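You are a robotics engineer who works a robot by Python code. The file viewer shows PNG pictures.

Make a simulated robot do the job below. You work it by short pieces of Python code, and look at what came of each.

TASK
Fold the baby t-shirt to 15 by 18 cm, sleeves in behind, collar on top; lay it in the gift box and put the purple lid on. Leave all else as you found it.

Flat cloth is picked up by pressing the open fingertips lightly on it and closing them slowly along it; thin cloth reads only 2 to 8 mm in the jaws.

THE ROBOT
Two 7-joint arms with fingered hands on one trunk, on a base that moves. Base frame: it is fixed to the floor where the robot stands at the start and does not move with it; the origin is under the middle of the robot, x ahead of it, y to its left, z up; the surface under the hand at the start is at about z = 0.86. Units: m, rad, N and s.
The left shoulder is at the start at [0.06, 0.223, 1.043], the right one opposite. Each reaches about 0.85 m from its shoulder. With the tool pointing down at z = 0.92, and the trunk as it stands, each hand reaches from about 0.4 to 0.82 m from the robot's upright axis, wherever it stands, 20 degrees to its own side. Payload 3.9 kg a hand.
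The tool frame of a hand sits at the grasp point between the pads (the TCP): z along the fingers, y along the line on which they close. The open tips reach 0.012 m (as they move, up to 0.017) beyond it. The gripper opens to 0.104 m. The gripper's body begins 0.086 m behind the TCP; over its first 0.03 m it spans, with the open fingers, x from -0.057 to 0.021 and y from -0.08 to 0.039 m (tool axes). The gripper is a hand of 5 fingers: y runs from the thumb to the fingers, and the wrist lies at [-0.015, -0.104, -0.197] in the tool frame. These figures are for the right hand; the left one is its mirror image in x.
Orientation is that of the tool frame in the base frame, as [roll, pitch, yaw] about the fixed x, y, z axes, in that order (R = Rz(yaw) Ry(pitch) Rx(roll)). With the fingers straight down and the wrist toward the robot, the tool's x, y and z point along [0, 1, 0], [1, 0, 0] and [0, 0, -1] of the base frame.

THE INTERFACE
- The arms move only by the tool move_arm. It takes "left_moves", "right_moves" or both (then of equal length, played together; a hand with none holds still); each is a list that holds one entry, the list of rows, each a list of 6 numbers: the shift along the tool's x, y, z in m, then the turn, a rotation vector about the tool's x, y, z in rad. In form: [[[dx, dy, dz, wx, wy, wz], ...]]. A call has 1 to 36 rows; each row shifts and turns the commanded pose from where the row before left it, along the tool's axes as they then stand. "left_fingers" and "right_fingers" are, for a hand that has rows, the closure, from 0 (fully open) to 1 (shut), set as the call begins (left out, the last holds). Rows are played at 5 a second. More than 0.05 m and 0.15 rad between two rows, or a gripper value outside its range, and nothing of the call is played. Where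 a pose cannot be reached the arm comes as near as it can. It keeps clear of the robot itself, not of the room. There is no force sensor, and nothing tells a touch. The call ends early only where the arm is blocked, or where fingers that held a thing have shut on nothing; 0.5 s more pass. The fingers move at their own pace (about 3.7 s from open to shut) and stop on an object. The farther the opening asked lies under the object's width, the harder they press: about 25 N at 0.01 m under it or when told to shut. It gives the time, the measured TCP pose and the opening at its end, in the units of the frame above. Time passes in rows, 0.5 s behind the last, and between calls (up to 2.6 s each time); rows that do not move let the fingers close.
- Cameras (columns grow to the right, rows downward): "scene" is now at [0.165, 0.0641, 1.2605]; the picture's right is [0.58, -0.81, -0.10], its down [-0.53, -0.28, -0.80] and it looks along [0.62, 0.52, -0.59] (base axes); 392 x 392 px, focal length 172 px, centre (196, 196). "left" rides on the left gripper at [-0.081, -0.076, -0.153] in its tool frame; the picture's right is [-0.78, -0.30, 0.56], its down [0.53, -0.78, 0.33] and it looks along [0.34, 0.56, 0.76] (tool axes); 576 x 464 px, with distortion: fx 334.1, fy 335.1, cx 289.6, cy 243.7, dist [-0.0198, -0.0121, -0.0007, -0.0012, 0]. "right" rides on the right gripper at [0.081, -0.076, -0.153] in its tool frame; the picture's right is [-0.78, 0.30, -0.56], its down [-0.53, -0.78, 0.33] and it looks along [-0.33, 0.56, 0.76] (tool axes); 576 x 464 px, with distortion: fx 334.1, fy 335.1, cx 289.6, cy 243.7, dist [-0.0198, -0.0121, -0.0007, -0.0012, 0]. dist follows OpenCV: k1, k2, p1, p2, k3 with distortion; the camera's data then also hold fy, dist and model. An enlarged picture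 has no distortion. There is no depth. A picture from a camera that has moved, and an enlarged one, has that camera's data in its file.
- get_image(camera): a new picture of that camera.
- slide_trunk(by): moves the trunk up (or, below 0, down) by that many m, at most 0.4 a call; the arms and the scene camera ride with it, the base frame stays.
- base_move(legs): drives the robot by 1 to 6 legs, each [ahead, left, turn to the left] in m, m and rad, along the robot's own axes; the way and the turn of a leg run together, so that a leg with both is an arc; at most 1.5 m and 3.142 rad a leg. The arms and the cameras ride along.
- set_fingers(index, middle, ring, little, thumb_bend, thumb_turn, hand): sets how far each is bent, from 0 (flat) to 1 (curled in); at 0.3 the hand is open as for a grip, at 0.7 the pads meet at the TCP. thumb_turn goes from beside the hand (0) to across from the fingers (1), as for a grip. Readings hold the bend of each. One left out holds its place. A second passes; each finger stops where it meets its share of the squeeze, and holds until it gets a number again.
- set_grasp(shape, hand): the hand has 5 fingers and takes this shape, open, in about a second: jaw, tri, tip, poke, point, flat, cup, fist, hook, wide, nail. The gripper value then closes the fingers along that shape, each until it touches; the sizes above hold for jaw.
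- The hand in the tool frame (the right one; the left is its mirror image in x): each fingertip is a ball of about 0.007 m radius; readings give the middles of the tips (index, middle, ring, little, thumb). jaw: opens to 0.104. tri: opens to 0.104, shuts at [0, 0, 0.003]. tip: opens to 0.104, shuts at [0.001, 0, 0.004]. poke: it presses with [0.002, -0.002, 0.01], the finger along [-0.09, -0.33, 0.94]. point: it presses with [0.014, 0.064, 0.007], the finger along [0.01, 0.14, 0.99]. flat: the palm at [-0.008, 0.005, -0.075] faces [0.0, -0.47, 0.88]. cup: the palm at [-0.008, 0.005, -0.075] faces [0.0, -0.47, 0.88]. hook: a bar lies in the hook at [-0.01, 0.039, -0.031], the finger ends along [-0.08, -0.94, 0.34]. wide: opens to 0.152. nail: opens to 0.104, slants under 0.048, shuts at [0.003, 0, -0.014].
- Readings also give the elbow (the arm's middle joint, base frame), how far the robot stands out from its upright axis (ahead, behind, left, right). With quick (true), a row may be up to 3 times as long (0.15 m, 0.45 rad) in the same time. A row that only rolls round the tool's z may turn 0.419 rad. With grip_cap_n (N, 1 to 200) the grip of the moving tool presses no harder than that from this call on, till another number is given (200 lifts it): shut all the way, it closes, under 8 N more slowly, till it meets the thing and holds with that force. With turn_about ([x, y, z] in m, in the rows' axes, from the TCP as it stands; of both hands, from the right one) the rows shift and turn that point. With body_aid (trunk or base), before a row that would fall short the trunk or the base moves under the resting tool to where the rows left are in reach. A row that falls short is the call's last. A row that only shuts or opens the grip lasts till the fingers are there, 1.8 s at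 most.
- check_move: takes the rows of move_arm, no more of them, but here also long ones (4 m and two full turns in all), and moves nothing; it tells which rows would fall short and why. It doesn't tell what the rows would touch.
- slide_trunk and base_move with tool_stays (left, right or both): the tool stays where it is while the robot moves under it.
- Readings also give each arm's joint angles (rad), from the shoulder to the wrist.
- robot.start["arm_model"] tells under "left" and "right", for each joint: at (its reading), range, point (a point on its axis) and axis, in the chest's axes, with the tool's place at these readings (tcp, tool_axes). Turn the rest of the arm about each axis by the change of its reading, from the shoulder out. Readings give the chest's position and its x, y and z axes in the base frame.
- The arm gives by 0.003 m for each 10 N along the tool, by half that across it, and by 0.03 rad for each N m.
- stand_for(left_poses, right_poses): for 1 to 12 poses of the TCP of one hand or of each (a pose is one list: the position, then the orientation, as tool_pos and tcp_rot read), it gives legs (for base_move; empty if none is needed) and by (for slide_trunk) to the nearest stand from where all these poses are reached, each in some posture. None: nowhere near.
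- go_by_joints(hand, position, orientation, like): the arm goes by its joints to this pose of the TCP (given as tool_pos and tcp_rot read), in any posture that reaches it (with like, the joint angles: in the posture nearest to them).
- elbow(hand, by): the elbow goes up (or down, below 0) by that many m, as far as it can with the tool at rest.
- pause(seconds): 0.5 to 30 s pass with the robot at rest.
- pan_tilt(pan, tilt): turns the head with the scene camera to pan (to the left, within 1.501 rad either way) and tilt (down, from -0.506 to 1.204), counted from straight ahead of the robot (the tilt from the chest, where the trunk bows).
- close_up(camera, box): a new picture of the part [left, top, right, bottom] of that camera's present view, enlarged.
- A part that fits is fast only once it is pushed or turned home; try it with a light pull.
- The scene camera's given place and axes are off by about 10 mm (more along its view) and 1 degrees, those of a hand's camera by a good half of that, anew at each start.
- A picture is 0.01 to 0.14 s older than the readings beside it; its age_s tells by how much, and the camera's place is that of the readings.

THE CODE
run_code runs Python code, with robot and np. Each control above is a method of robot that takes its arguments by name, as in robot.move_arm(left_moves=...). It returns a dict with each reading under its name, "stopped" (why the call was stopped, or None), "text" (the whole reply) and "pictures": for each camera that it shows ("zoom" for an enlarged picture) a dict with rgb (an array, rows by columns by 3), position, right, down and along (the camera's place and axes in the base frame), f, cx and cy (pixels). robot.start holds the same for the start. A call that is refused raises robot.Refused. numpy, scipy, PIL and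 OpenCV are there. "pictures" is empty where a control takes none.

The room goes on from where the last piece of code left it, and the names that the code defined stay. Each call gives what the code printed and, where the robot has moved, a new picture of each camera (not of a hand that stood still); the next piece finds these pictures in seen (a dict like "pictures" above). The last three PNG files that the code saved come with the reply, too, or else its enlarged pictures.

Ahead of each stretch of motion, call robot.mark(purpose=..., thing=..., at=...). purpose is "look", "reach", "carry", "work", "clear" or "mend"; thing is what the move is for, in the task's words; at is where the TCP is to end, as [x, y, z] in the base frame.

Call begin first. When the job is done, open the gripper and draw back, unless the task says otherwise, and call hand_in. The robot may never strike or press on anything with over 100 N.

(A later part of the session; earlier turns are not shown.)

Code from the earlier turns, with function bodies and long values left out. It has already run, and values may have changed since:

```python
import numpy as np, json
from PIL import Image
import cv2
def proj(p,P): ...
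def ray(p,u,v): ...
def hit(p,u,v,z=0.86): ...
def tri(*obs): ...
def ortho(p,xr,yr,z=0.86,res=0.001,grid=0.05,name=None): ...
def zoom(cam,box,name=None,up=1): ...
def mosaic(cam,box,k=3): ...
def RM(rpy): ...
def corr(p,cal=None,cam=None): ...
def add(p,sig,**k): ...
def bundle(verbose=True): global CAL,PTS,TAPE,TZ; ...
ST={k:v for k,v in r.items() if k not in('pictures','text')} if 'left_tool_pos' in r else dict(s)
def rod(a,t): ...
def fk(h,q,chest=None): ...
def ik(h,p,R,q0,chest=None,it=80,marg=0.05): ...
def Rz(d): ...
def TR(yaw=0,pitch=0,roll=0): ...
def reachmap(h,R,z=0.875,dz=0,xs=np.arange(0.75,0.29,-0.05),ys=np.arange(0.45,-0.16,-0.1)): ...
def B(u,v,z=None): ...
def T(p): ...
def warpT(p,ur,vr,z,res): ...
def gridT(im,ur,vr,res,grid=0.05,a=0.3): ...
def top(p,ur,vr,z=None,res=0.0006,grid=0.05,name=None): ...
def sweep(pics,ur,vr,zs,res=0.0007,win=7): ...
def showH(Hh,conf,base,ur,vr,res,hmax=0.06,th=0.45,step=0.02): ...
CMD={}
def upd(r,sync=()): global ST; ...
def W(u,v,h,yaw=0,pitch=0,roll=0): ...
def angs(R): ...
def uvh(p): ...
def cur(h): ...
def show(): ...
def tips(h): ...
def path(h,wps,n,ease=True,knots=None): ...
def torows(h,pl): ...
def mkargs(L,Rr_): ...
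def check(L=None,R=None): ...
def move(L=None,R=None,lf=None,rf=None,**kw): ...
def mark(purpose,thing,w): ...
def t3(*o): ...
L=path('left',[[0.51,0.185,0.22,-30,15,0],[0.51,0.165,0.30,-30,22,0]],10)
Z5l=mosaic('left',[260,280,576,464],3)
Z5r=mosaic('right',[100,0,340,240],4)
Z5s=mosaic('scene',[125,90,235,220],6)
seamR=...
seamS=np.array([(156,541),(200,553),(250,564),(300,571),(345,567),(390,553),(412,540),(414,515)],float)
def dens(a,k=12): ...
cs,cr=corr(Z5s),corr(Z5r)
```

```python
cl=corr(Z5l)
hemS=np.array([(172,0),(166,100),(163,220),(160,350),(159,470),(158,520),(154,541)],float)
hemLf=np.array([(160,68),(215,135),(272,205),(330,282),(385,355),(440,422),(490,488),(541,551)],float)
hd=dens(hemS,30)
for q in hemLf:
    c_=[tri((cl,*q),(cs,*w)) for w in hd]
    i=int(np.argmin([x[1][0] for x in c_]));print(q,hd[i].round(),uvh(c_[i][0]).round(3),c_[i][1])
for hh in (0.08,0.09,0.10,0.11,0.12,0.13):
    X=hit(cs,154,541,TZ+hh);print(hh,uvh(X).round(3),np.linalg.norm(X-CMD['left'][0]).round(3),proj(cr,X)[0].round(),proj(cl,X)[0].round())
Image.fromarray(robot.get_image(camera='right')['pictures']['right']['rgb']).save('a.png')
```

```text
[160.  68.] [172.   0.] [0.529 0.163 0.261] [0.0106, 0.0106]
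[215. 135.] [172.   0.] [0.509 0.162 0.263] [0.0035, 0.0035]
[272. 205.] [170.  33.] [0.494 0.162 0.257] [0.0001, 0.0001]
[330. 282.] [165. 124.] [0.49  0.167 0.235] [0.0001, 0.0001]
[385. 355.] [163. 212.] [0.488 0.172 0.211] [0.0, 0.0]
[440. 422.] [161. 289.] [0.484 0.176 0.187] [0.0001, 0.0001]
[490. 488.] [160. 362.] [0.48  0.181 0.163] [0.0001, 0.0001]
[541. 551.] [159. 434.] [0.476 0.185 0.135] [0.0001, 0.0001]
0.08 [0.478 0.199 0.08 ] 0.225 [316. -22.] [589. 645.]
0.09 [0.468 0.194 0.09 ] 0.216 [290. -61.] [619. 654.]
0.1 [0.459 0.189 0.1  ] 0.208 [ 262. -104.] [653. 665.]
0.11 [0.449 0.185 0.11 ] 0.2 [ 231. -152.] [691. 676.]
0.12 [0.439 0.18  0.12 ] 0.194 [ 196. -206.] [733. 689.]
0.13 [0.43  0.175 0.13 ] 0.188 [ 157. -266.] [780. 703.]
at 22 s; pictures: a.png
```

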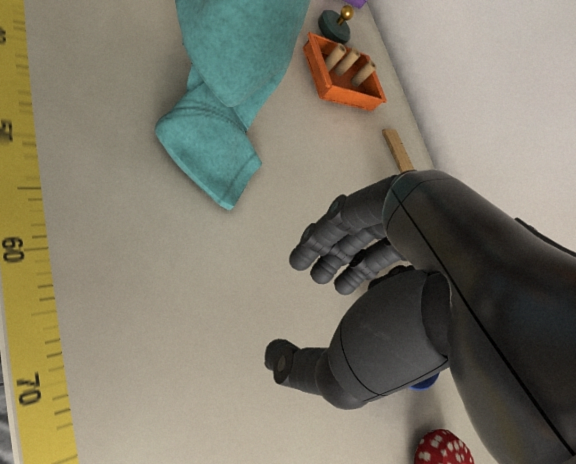

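```python
L=path('left',[[0.48,0.15,0.255,-28,20,0],[0.435,0.125,0.228,-25,15,0]],10)
check(L)
mark('work','baby t-shirt (lay the right hem corner out in front)',L[-1])
r=move(L)
zc=zoom('scene',[120,80,280,250],'c.png',2.2)
za=zoom('right',[40,0,320,240],'a.png',1.4)
```

```text
every row is in reach
left fingertips at the last pose, as now bent (base frame): [[0.404, 0.204, 1.086], [0.403, 0.221, 1.086], [0.406, 0.237, 1.089], [0.408, 0.252, 1.102], [0.395, 0.213, 1.085]]
left uvh [0.4355 0.1238 0.2281] ang [-25.   14.7   0.1] err [ 0.5 -1.2  0.1] w 0.0 jaw q [2.311, 0.791, -1.381, 2.183, 1.461, -1.337, 1.075] elbow [0.269 0.492 0.315]
right uvh [ 0.4603 -0.1009  0.1496] ang [49.9 -0.   0. ] err [ 0.3 -0.9 -0.4] w 0.0415 jaw q [1.958, 0.965, -1.258, 1.993, -1.395, 1.325, -2.909] elbow [ 0.264 -0.431  0.23 ]
stopped None clock 24.8 chest [0.028 0.049 0.188]
at 26 s; pictures: scene, left, c.png, a.png
```

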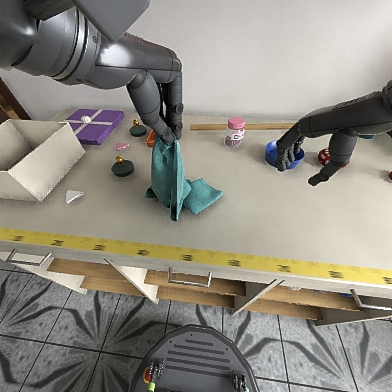

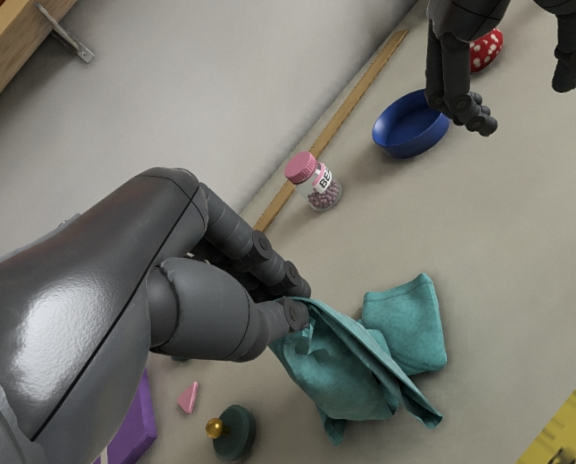

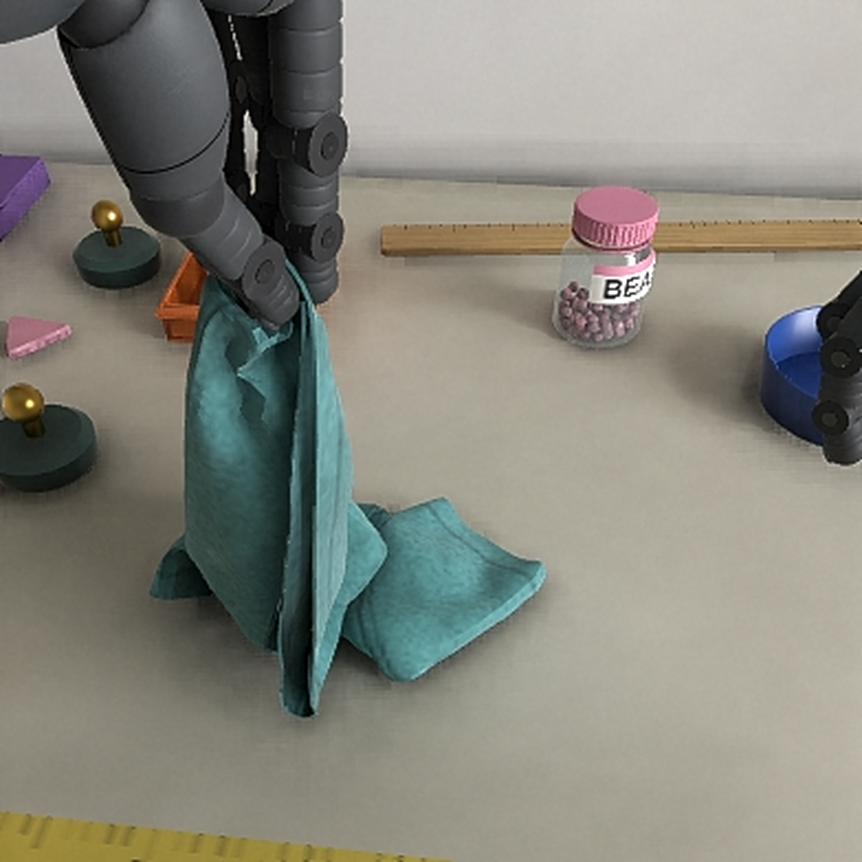

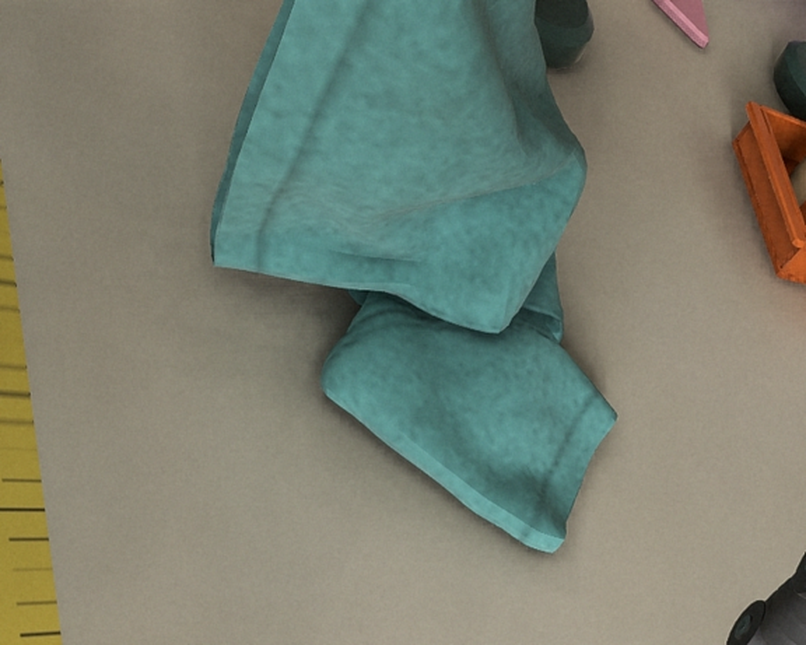

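```python
sl=dict(seen['left'],cam='left');za['cam']='right';zc['cam']='scene'
print('corner',t3((za,214/1.4,266/1.4),(zc,312/2.2,715/2.2),(sl,441,421)))
L=path('left',[[0.44,0.145,0.20,-25,13,0],[0.45,0.21,0.15,-27,10,0],[0.455,0.275,0.09,-30,5,0]],12)
check(L)
mark('work','baby t-shirt (lay the right hem corner out in front)',L[-1])
r=move(L)
zc=zoom('scene',[90,120,250,250],'c.png',2.2)
za=zoom('right',[40,0,320,240],'a.png',1.4)
```

```text
corner (array([0.4157, 0.1331, 0.011 ]), [0.0008, 0.0015, 0.0012])
every row is in reach
left fingertips at the last pose, as now bent (base frame): [[0.391, 0.355, 0.948], [0.392, 0.371, 0.948], [0.397, 0.388, 0.951], [0.403, 0.402, 0.964], [0.383, 0.365, 0.949]]
left uvh [0.4556 0.2743 0.0898] ang [-30.2   5.1   0.1] err [ 0.6 -0.7 -0.2] w 0.0 jaw q [1.993, 1.274, -1.497, 2.22, 1.491, -1.11, 0.489] elbow [0.174 0.581 0.213]
right uvh [ 0.4604 -0.1001  0.1498] ang [49.9 -0.1 -0.1] err [ 0.4 -0.1 -0.2] w 0.0415 jaw q [1.951, 0.965, -1.262, 1.993, -1.398, 1.319, -2.911] elbow [ 0.262 -0.432  0.231]
stopped None clock 28.8 chest [0.027 0.05  0.19 ]
at 29 s; pictures: scene, left, c.png, a.png
```

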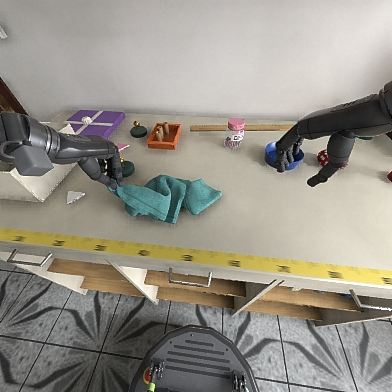

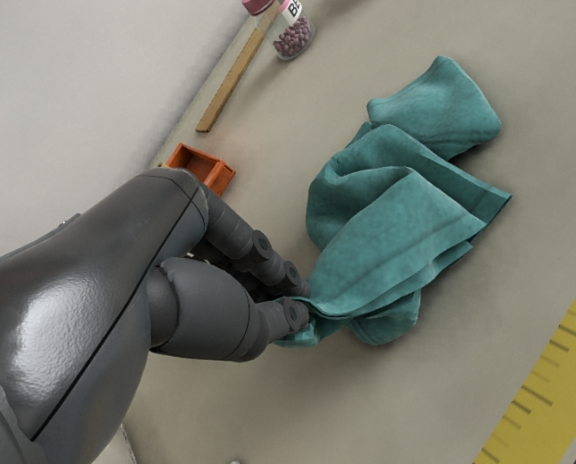

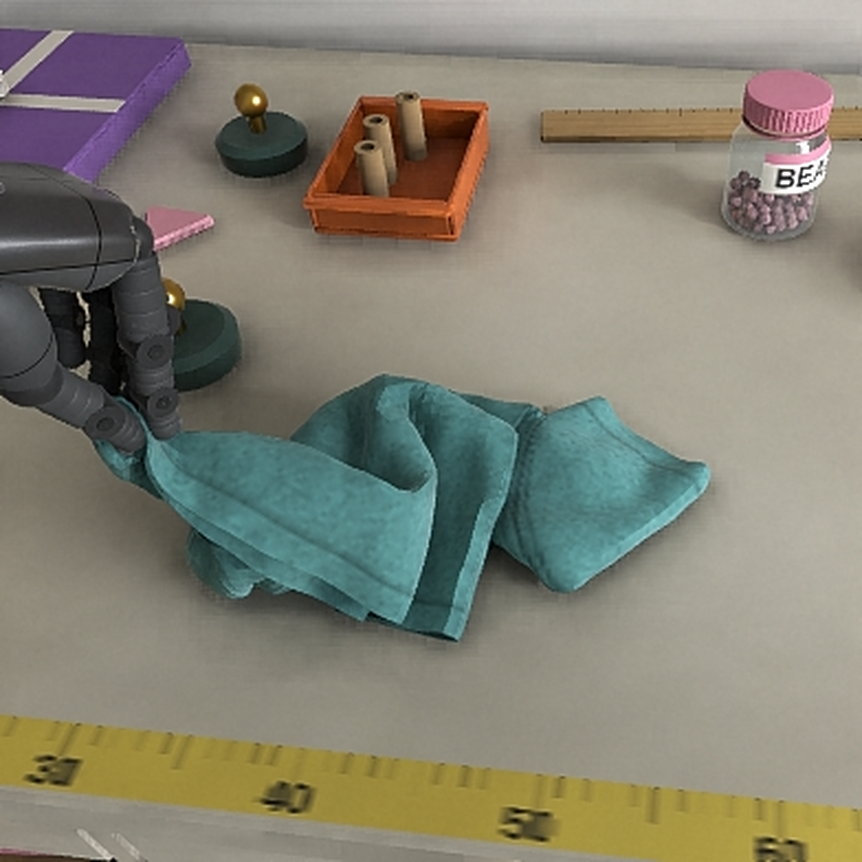

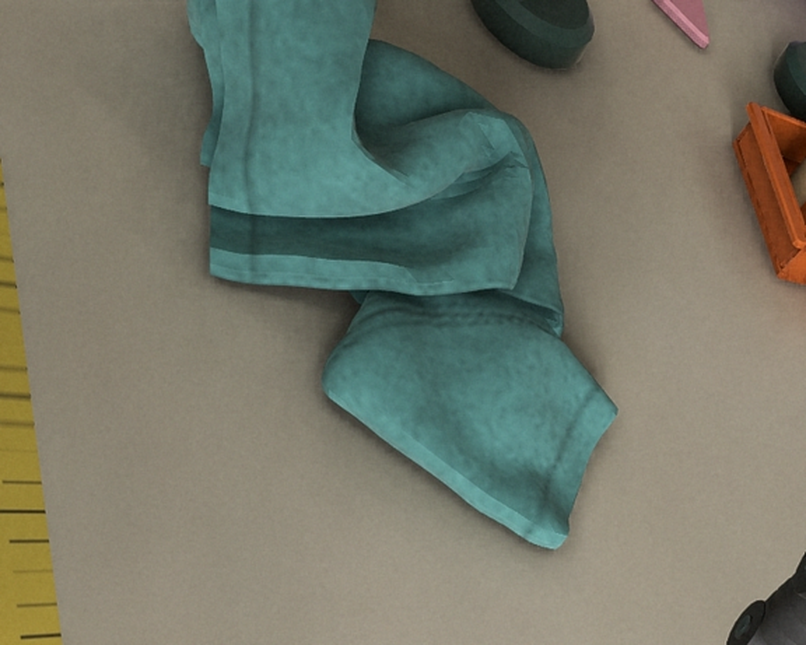

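```python
n=12
L=path('left',[[0.455,0.31,0.08,-30,5,0]],n)
Rr_=path('right',[[0.43,0.05,0.115,42,2,0],[0.415,0.135,0.06,35,3,0]],n)
check(L,Rr_)
mark('reach','baby t-shirt (right hem corner)',Rr_[-1])
r=move(L,Rr_)
print(tips('right').round(4))
Z6l=mosaic('left',[380,100,576,330],3);Z6r=mosaic('right',[120,150,380,420],3);Z6s=mosaic('scene',[110,150,240,240],6)
for n,m in(('a',Z6l),('b',Z6r),('c',Z6s)):Image.fromarray(m['rgb']).save(n+'.png')
```

```text
every row is in reach
left fingertips at the last pose, as now bent (base frame): [[0.384, 0.389, 0.938], [0.385, 0.406, 0.937], [0.39, 0.422, 0.941], [0.395, 0.436, 0.954], [0.375, 0.399, 0.939]]
right fingertips at the last pose, as now bent (base frame): [[0.393, 0.242, 0.92], [0.405, 0.231, 0.921], [0.418, 0.22, 0.924], [0.43, 0.21, 0.936], [0.359, 0.197, 0.918]]
left uvh [0.455  0.3093 0.0799] ang [-30.2   5.1   0.1] err [-0.  -0.7 -0.1] w 0.0 jaw q [1.967, 1.37, -1.489, 2.197, 1.538, -1.087, 0.358] elbow [0.146 0.59  0.201]
right uvh [0.4148 0.1347 0.06  ] ang [35.  3.  0.] err [-0.2 -0.3  0. ] w 0.0415 jaw q [1.944, 0.279, -1.506, 2.077, -2.012, 1.342, -1.868] elbow [ 0.381 -0.244  0.245]
stopped None clock 32.4 chest [0.028 0.051 0.187]
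[[0.4351 0.1554 0.0573]
 [0.4449 0.1422 0.0585]
 [0.4544 0.1293 0.0616]
 [0.4639 0.1165 0.0735]
 [0.3921 0.1186 0.0553]]
at 32 s; pictures: scene, right, left, a.png, b.png, c.png
```

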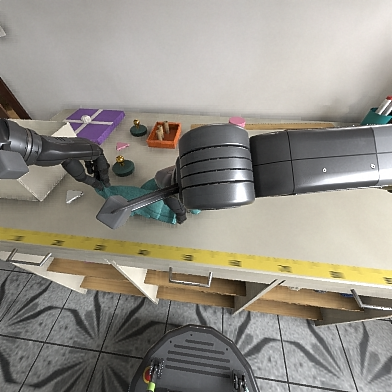

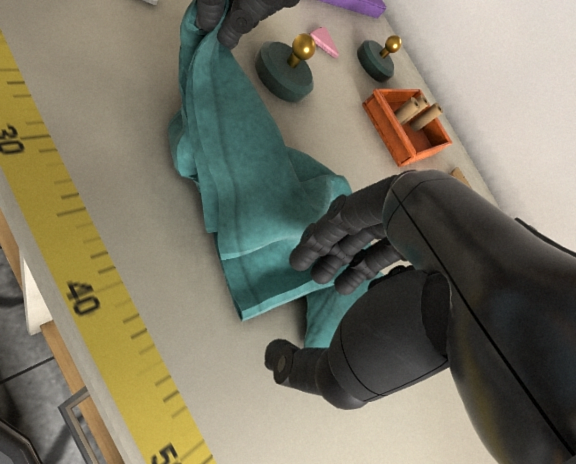

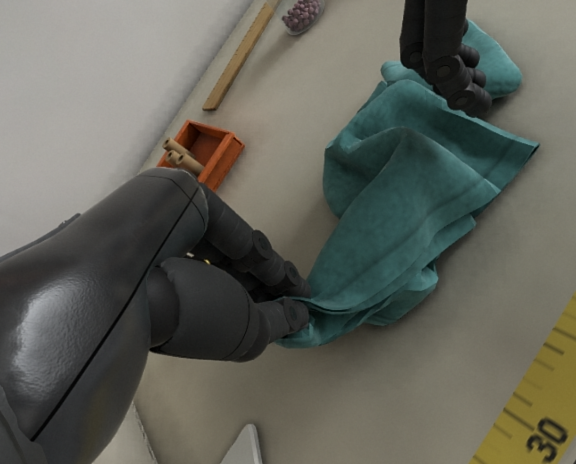

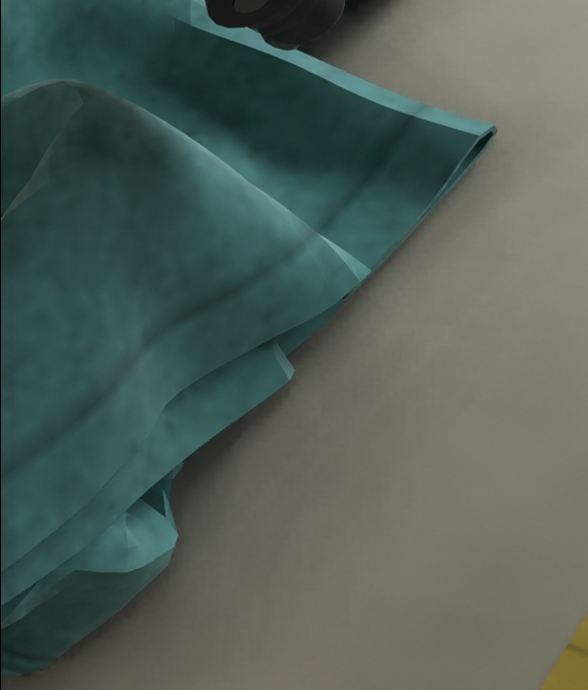

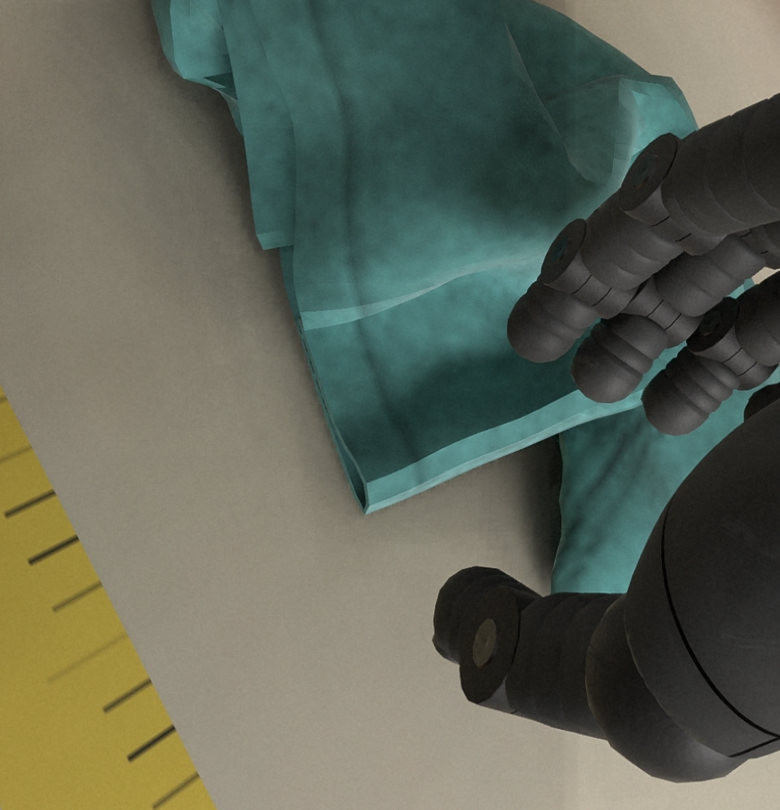

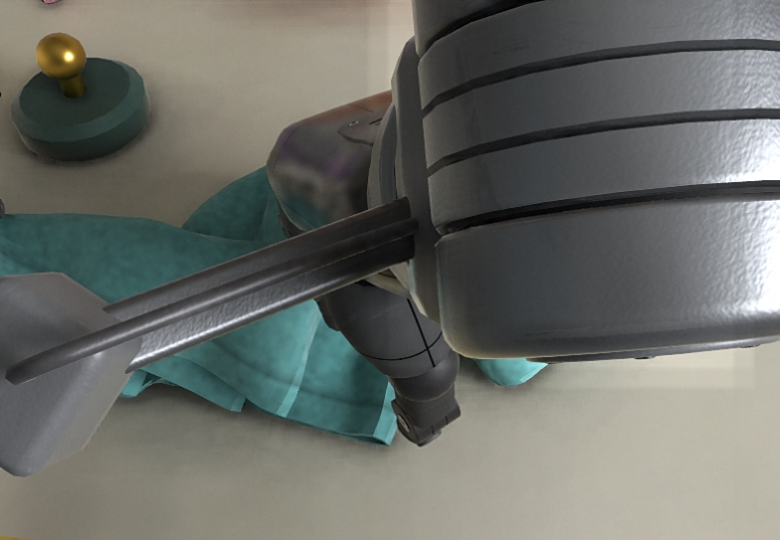

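```python
cn,e=t3((Z6l,496,130),(Z6r,366,513),(Z6s,389,444));print(cn,e)
print('seam',t3((Z6l,300,52),(Z6r,560,432)))
g=[cn[0]+0.003,cn[1]+0.004,0.0108,35,3,0]
Rr_=path('right',[g],5)
mark('reach','baby t-shirt (right hem corner)',g)
r=move(R=Rr_)
print(ST['right_fingertips']);print(tips('right').round(4))
za=zoom('right',[190,200,390,400],'a.png',1.6)
zb=zoom('left',[430,80,576,220],'b.png',1.6)
```

```text
[0.4133 0.1386 0.0016] [0.0004, 0.0002, 0.0003]
seam (array([0.4569, 0.1333, 0.0171]), [0.0038, 0.0038])
left uvh [0.455  0.3092 0.0801] ang [-30.2   5.1   0.1] err [-0.  -0.8  0.1] w 0.0 jaw q [1.967, 1.37, -1.489, 2.197, 1.538, -1.087, 0.358] elbow [0.146 0.59  0.201]
right uvh [0.4164 0.1422 0.0113] ang [34.9  3.   0. ] err [ 0.1 -0.4  0.5] w 0.0415 jaw q [1.859, 0.253, -1.593, 2.079, -2.149, 1.307, -1.817] elbow [ 0.387 -0.235  0.217]
stopped None clock 33.8 chest [0.028 0.051 0.187]
[[0.0053, 0.0283, 0.0042], [-0.0112, 0.0288, 0.0031], [-0.0272, 0.0294, 0.0], [-0.0431, 0.0304, -0.0119], [-0.0002, -0.0281, 0.0033]]
[[0.4367 0.1628 0.0086]
 [0.4465 0.1496 0.0098]
 [0.456  0.1367 0.0129]
 [0.4654 0.1239 0.0248]
 [0.3936 0.1261 0.0066]]
at 34 s; pictures: scene, right, a.png, b.png
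```

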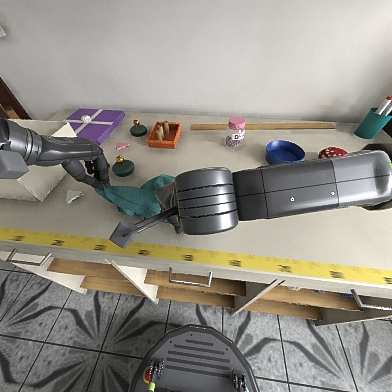

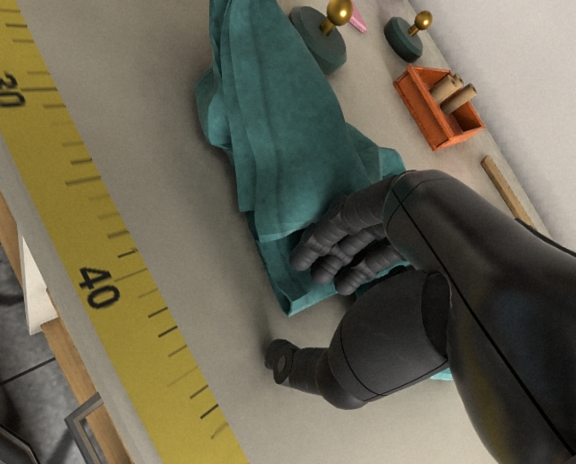

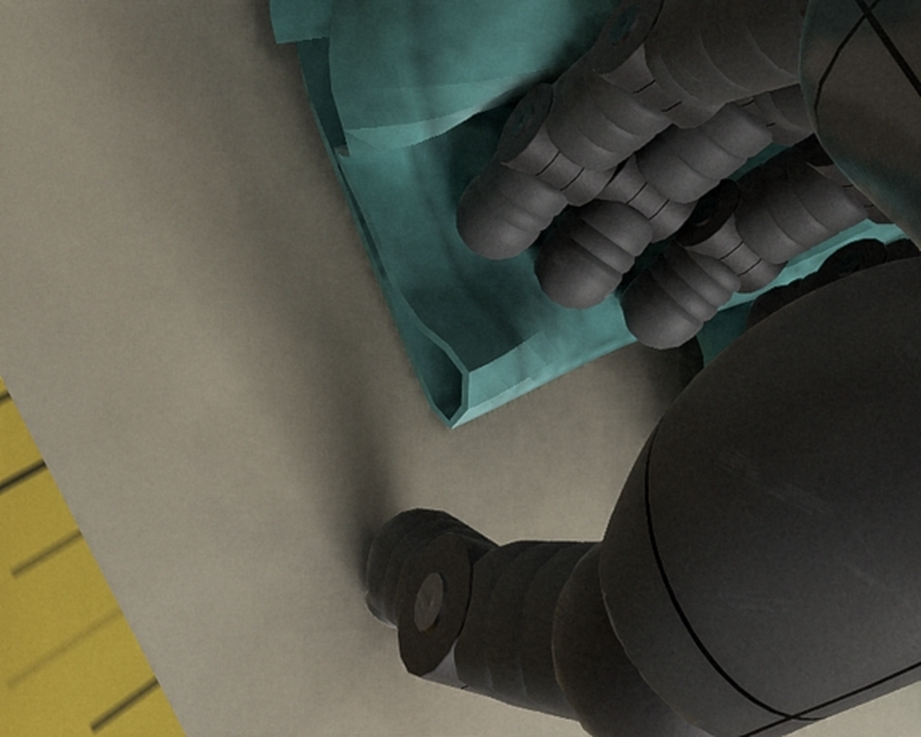

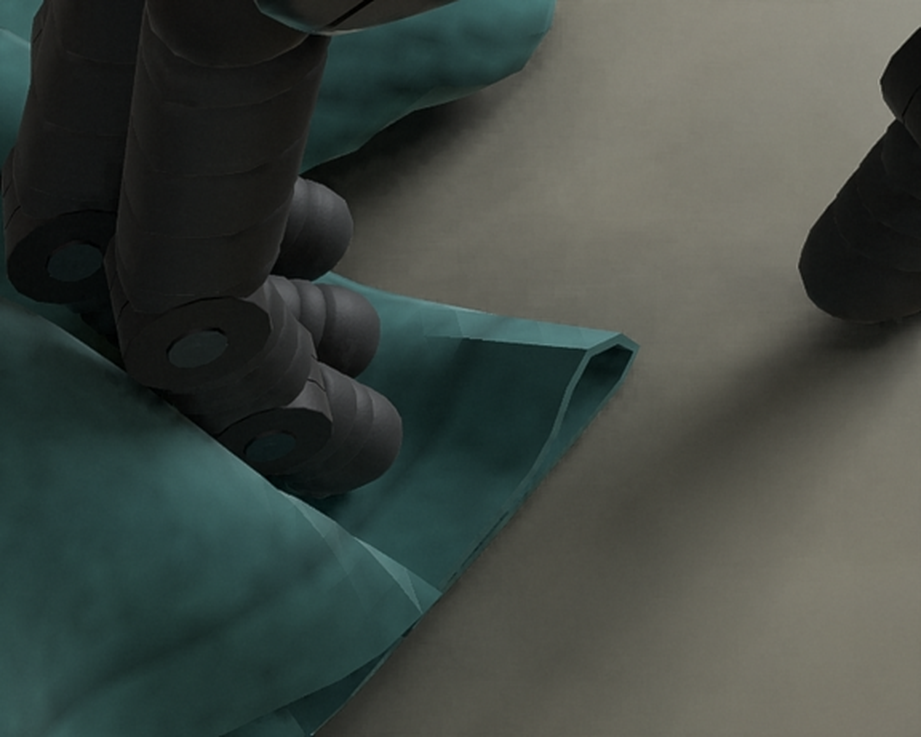

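```python
Rr_=path('right',[g],8)
r=move(R=Rr_,rf=1.0)
print(ST['right_fingertips'],ST['right_bend'])
za=zoom('right',[190,200,390,400],'a.png',1.4)
zb=zoom('left',[430,80,576,220],'b.png',1.4)
```

```text
left uvh [0.455  0.3093 0.08  ] ang [-30.2   5.1   0.1] err [-0.  -0.7  0. ] w 0.0 jaw q [1.967, 1.37, -1.489, 2.197, 1.538, -1.087, 0.358] elbow [0.146 0.59  0.201]
right uvh [0.4164 0.1422 0.0115] ang [35.  3.  0.] err [ 0.1 -0.4  0.7] w 0.0 jaw q [1.859, 0.253, -1.592, 2.079, -2.149, 1.307, -1.817] elbow [ 0.387 -0.235  0.217]
stopped None clock 37.9 chest [0.028 0.051 0.187]
[[0.0061, 0.0026, 0.0044], [-0.01, 0.0032, 0.0038], [-0.027, -0.0007, 0.0012], [-0.0436, 0.0021, -0.0128], [-0.0017, -0.0013, 0.0023]] [0.7, 0.71, 0.72, 0.72, 0.7, 1.0]
at 38 s; pictures: scene, right, a.png, b.png
```

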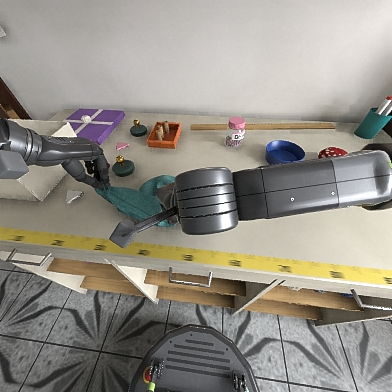

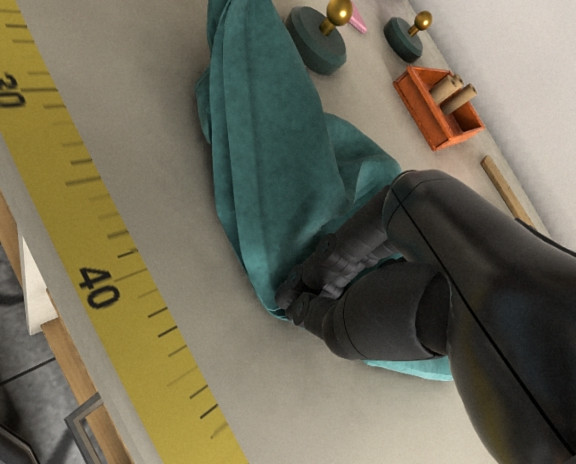

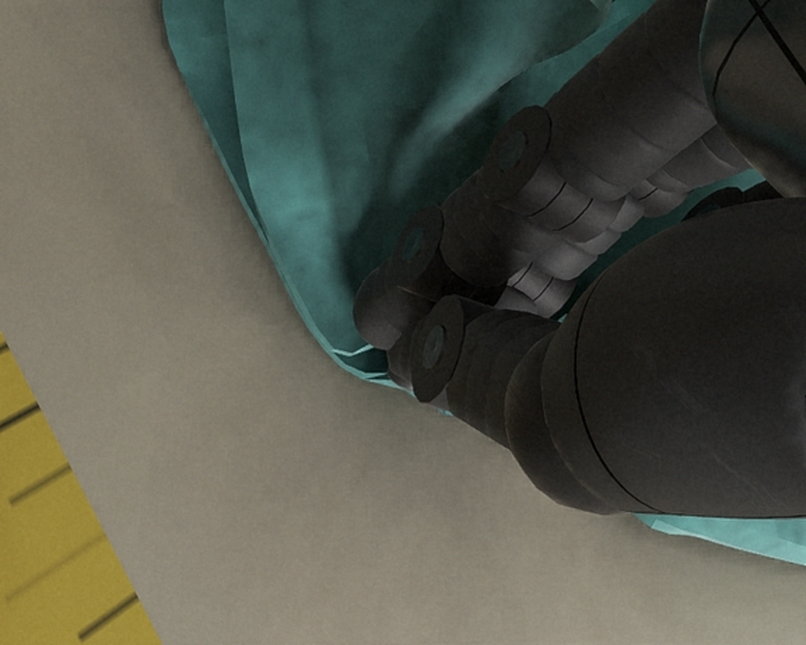

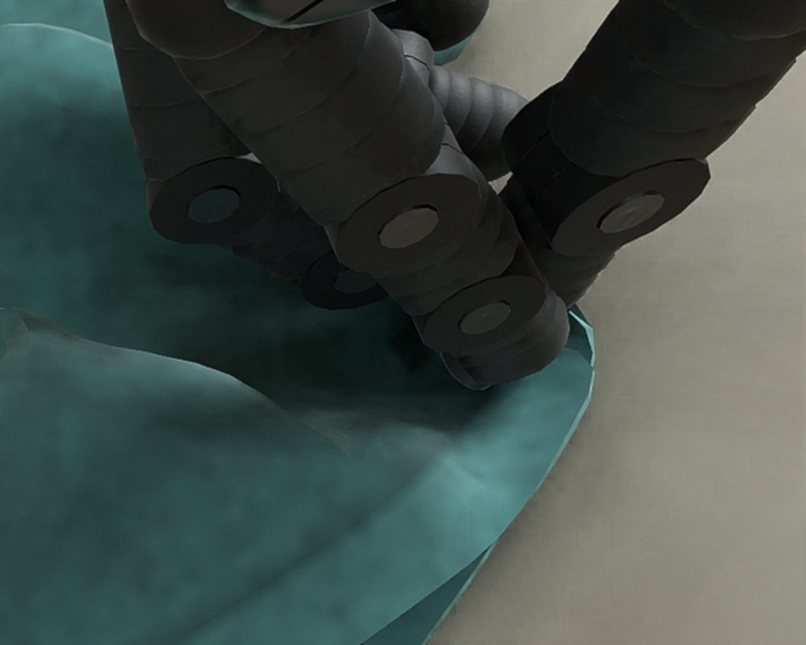

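```python
za=zoom('right',[250,270,346,347],'a.png',1.5)
zb=zoom('left',[480,110,576,187],'b.png',1.5)
zc=zoom('scene',[140,185,206,251],'c.png',2)
```

```text
at 38 s; pictures: a.png, b.png, c.png
```

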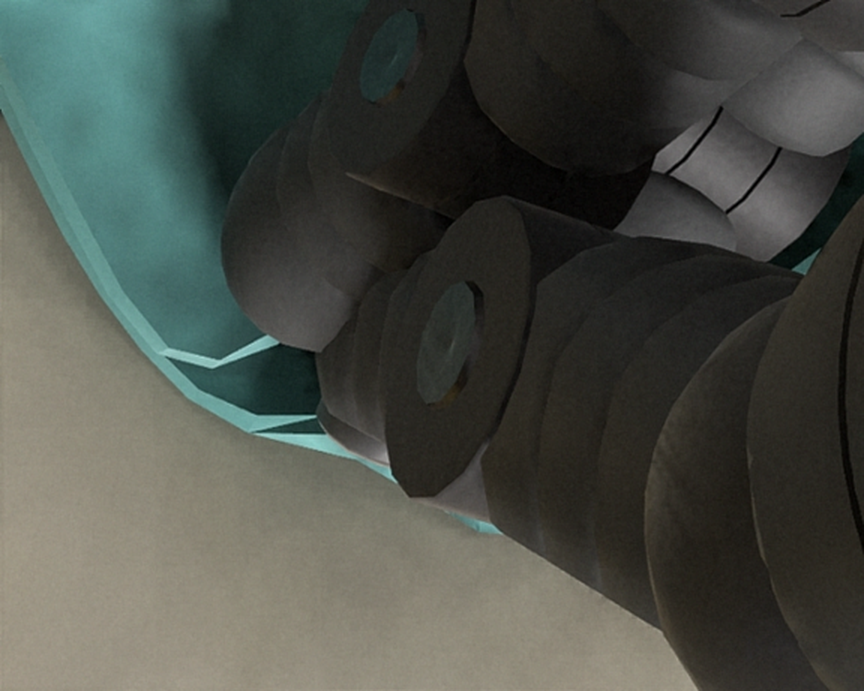

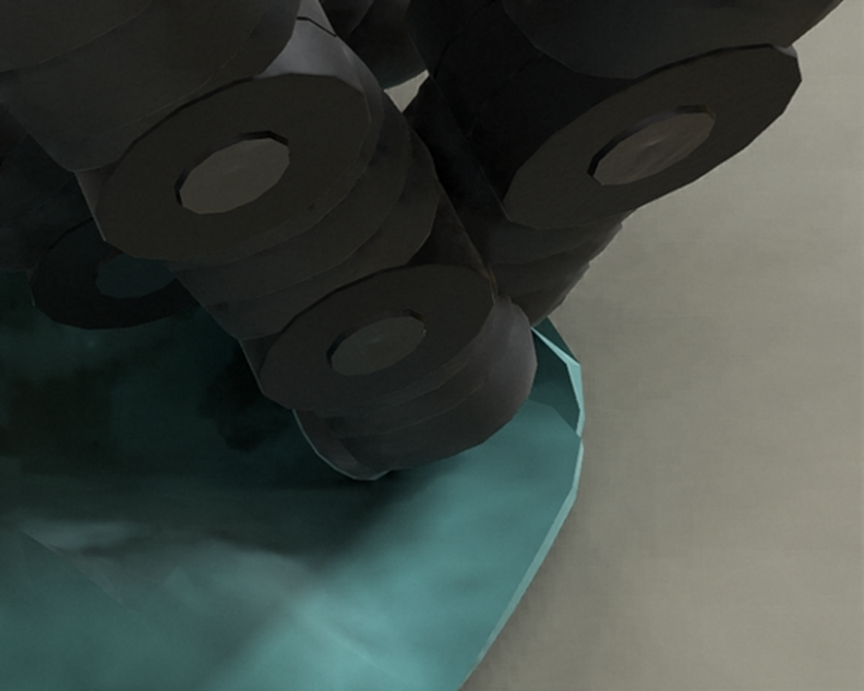

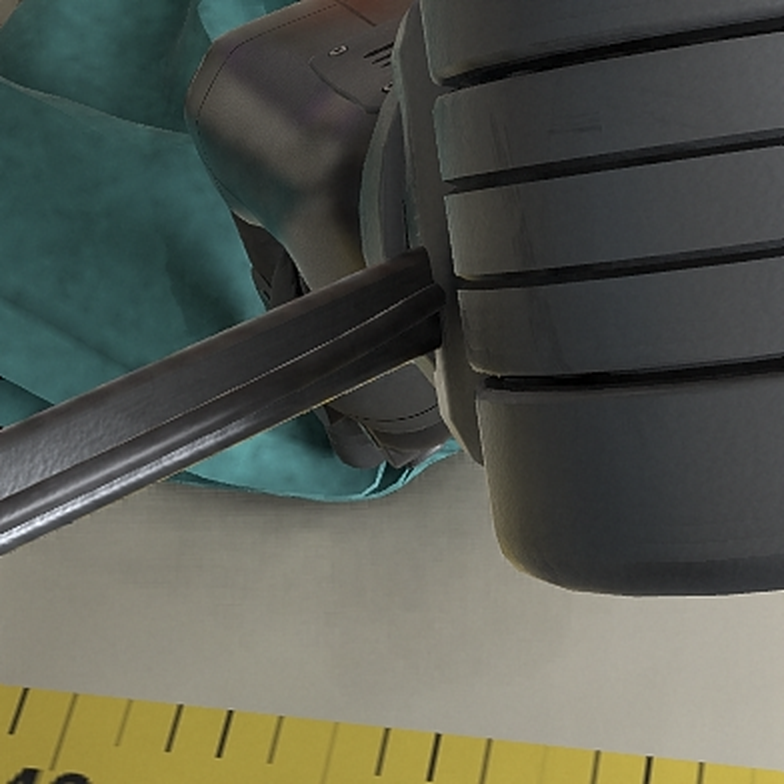

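```python
Rr_=path('right',[[0.425,0.138,0.06,35,5,0]],6)
mark('work','baby t-shirt (lift by both hem corners)',Rr_[-1])
r=move(R=Rr_)
print(ST['right_fingertips'],ST['right_bend'])
za=zoom('right',[190,200,390,400],'a.png',1.4)
zb=zoom('left',[400,20,576,220],'b.png',1.4)
```

```text
left uvh [0.4551 0.3093 0.0799] ang [-30.2   5.1   0.1] err [ 0.1 -0.7 -0.1] w 0.0 jaw q [1.967, 1.37, -1.489, 2.197, 1.538, -1.087, 0.358] elbow [0.146 0.59  0.201]
right uvh [0.4251 0.1372 0.0607] ang [35.   4.8 -0. ] err [ 0.1 -0.8  0.7] w 0.0 jaw q [1.937, 0.284, -1.511, 2.066, -2.049, 1.323, -1.876] elbow [ 0.381 -0.245  0.242]
stopped None clock 39.6 chest [0.028 0.051 0.187]
[[0.0083, 0.0036, 0.0052], [-0.012, 0.0043, 0.0038], [-0.0276, 0.0029, 0.0006], [-0.0427, 0.0059, -0.0119], [-0.0009, -0.0031, 0.0015]] [0.69, 0.71, 0.71, 0.71, 0.7, 1.0]
at 40 s; pictures: scene, right, a.png, b.png
```

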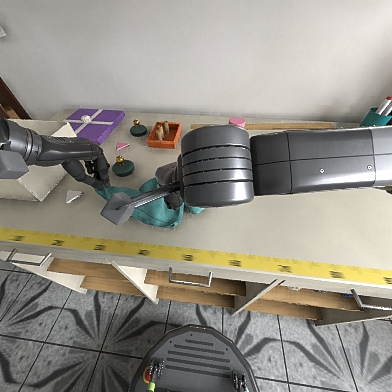

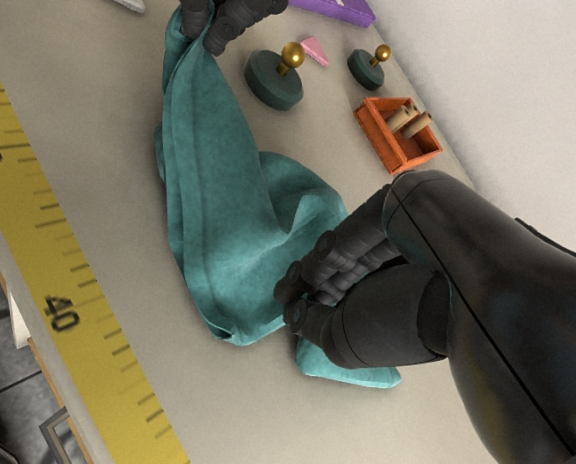

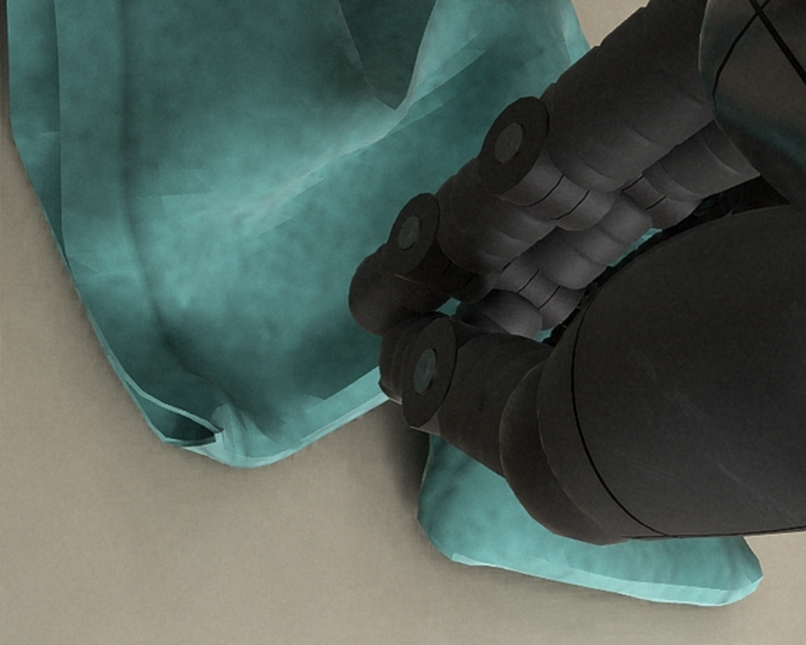

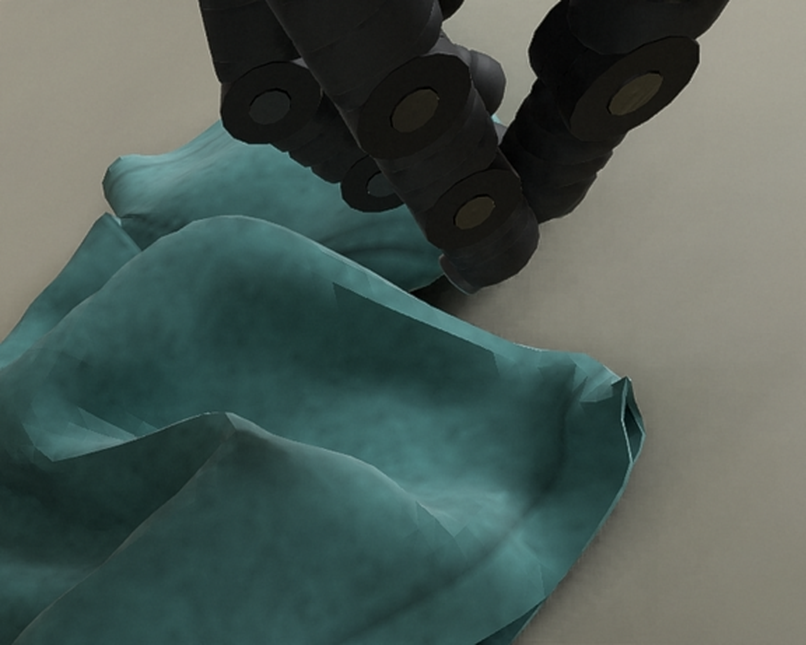

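```python
za['cam']='right';zb['cam']='left'
print('corner',t3((za,219/1.4,436/1.4),(zb,627/1.4,378/1.4)))
print('hem',t3((za,165/1.4,440/1.4),(zb,644/1.4,432/1.4)))
Z7l=mosaic('left',[330,40,576,300],3);Z7r=mosaic('right',[140,130,400,400],3)
ur,vr=(0.38,0.58),(0.06,0.28);res=0.0003
Hh,cf=sweep([Z7r,Z7l],ur,vr,np.arange(TZ,TZ+0.08,0.0015),res=res,win=11)
base=warpT(corr(Z7l),ur,vr,TZ+0.008,res)
Image.fromarray(showH(cv2.medianBlur(Hh.astype(np.float32),5),cf,base,ur,vr,res,hmax=0.06,th=0.45,step=0.009)).save('a.png')
top(Z7r,ur,vr,z=TZ+0.008,res=res,name='b.png');
```

```text
corner (array([0.409 , 0.1378, 0.0116]), [0.0002, 0.0002])
hem (array([0.4044, 0.1418, 0.0006]), [0.0002, 0.0002])
at 40 s; pictures: a.png, b.png
```

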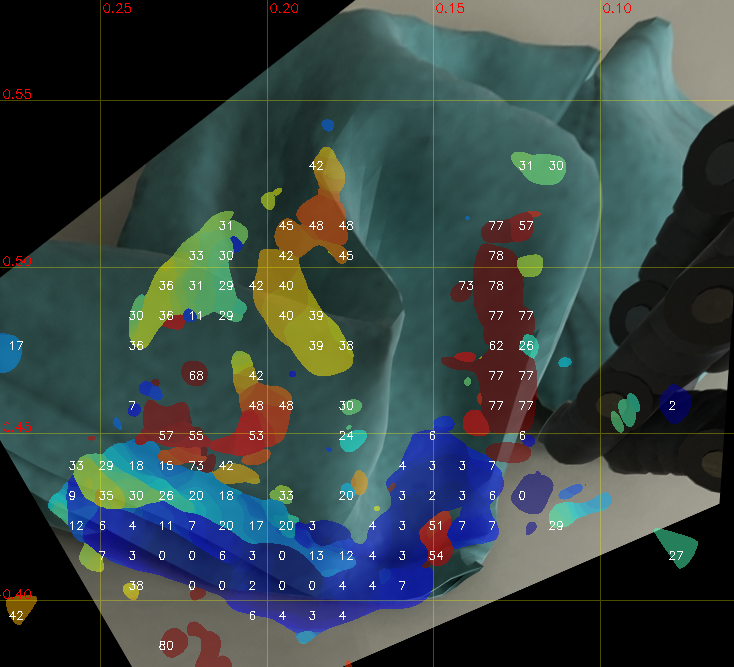

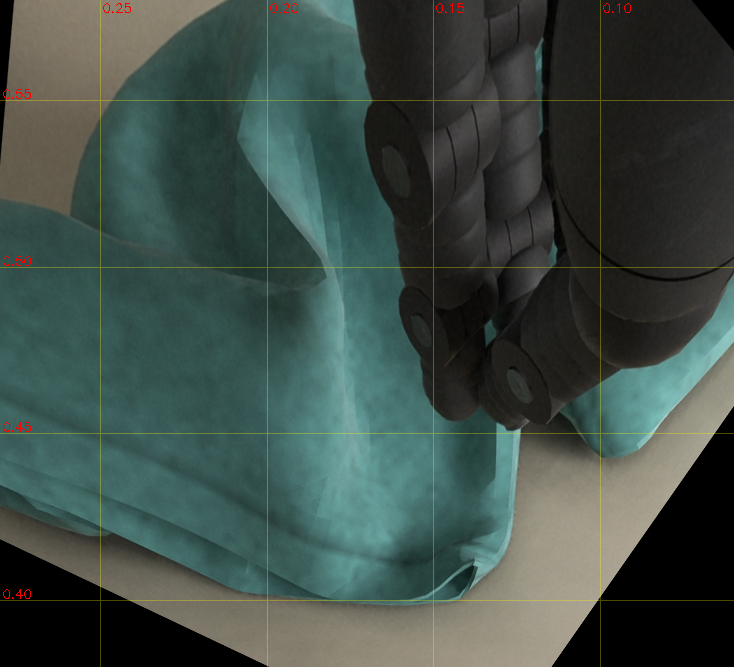

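```python
g=[0.4225,0.151,0.0112,40,2,0]
Rr_=path('right',[[0.4225,0.150,0.045,40,2,0],g],14,knots=[0,0.75,1])
mark('mend','baby t-shirt (right hem corner, deeper pinch)',g)
r=move(R=Rr_,rf=0.42)
print(ST['right_fingertips']);print(tips('right').round(4))
za=zoom('right',[170,180,390,420],'a.png',1.4)
zb=zoom('left',[400,60,576,240],'b.png',1.4)
```

```text
left uvh [0.455  0.3092 0.08  ] ang [-30.2   5.1   0.1] err [-0.  -0.8  0. ] w 0.0 jaw q [1.967, 1.368, -1.489, 2.197, 1.538, -1.087, 0.358] elbow [0.146 0.59  0.201]
right uvh [0.4224 0.1501 0.0125] ang [39.9  2.1 -0.1] err [-0.1 -0.9  1.3] w 0.0593 jaw q [1.852, 0.251, -1.581, 2.026, -2.105, 1.244, -1.944] elbow [ 0.387 -0.235  0.214]
stopped None clock 42.9 chest [0.028 0.051 0.187]
[[0.0062, 0.0368, 0.004], [-0.0107, 0.0369, 0.0043], [-0.0281, 0.0376, 0.0002], [-0.0427, 0.0405, -0.012], [-0.0004, -0.0383, 0.0032]]
[[0.4468 0.1785 0.0099]
 [0.4577 0.1656 0.0096]
 [0.4693 0.1527 0.0138]
 [0.4805 0.1431 0.0261]
 [0.3934 0.1253 0.0079]]
at 43 s; pictures: scene, right, a.png, b.png
```

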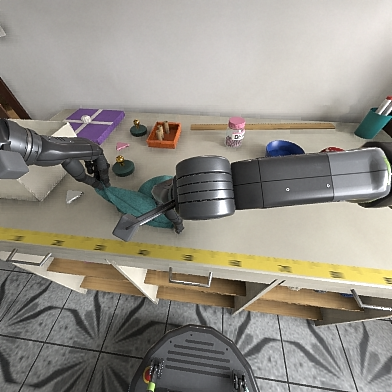

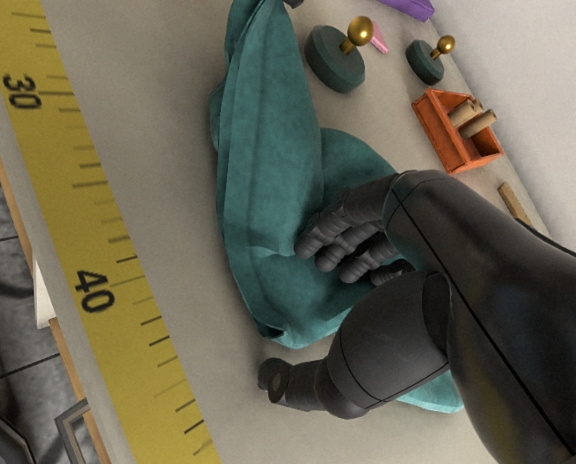

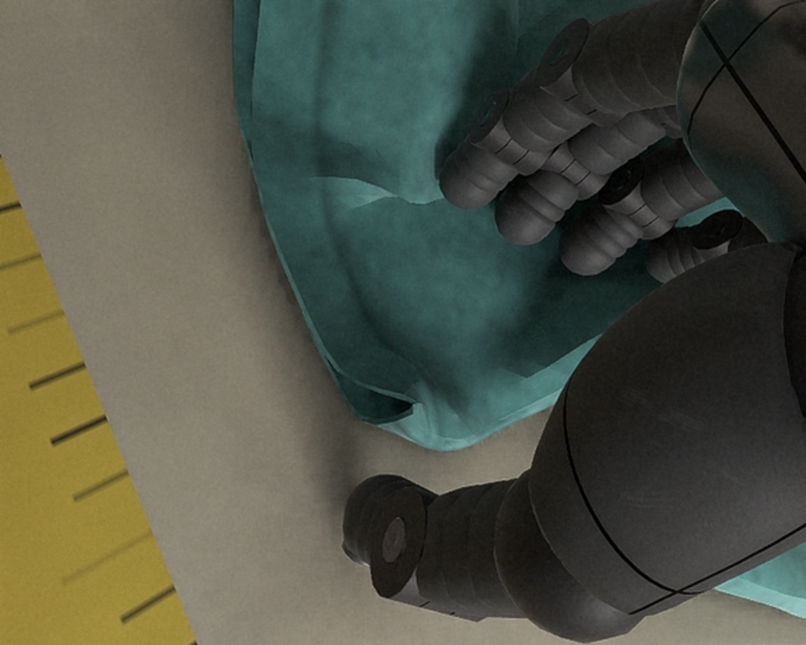

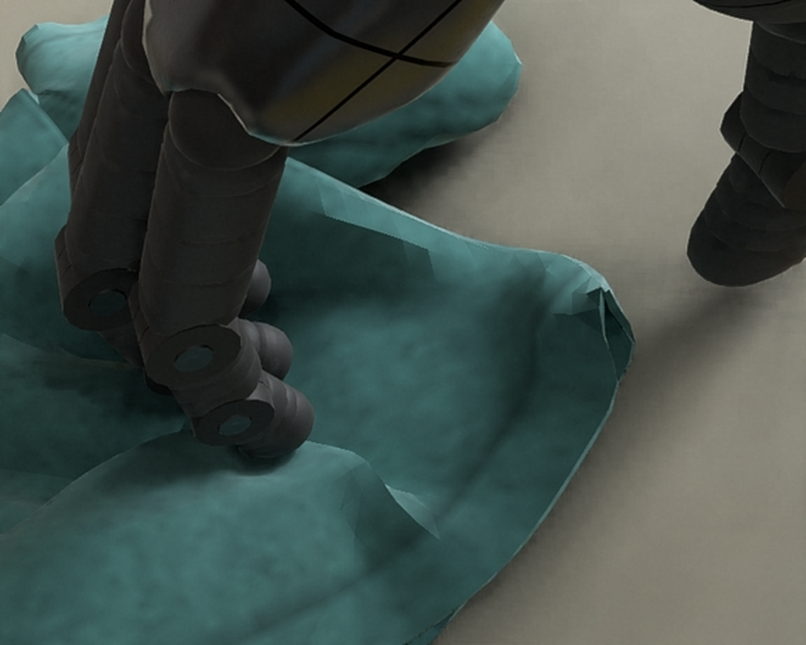

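```python
g=[0.4225,0.151,0.0112,40,3.5,0]
Rr_=path('right',[g],11,ease=False)
r=move(R=Rr_,rf=1.0)
print(ST['right_fingertips'],ST['right_bend'])
za=zoom('right',[190,200,390,400],'a.png',1.3)
zb=zoom('left',[420,60,576,220],'b.png',1.3)
```

```text
left uvh [0.4549 0.3094 0.08  ] ang [-30.2   5.2   0.1] err [-0.1 -0.6  0. ] w 0.0 jaw q [1.967, 1.37, -1.489, 2.197, 1.536, -1.087, 0.358] elbow [0.146 0.59  0.201]
right uvh [0.4225 0.151  0.0128] ang [40.   3.4  0.2] err [ 0.  -0.   1.6] w 0.0 jaw q [1.845, 0.258, -1.583, 2.042, -2.133, 1.236, -1.929] elbow [ 0.386 -0.237  0.212]
stopped None clock 45.6 chest [0.027 0.051 0.187]
[[0.0057, 0.0052, 0.0047], [-0.0106, 0.0023, 0.0064], [-0.0281, 0.0001, -0.0003], [-0.043, 0.002, -0.0117], [0.0003, -0.0125, 0.005]] [0.67, 0.71, 0.72, 0.72, 0.7, 1.0]
at 47 s; pictures: scene, right, a.png, b.png
```

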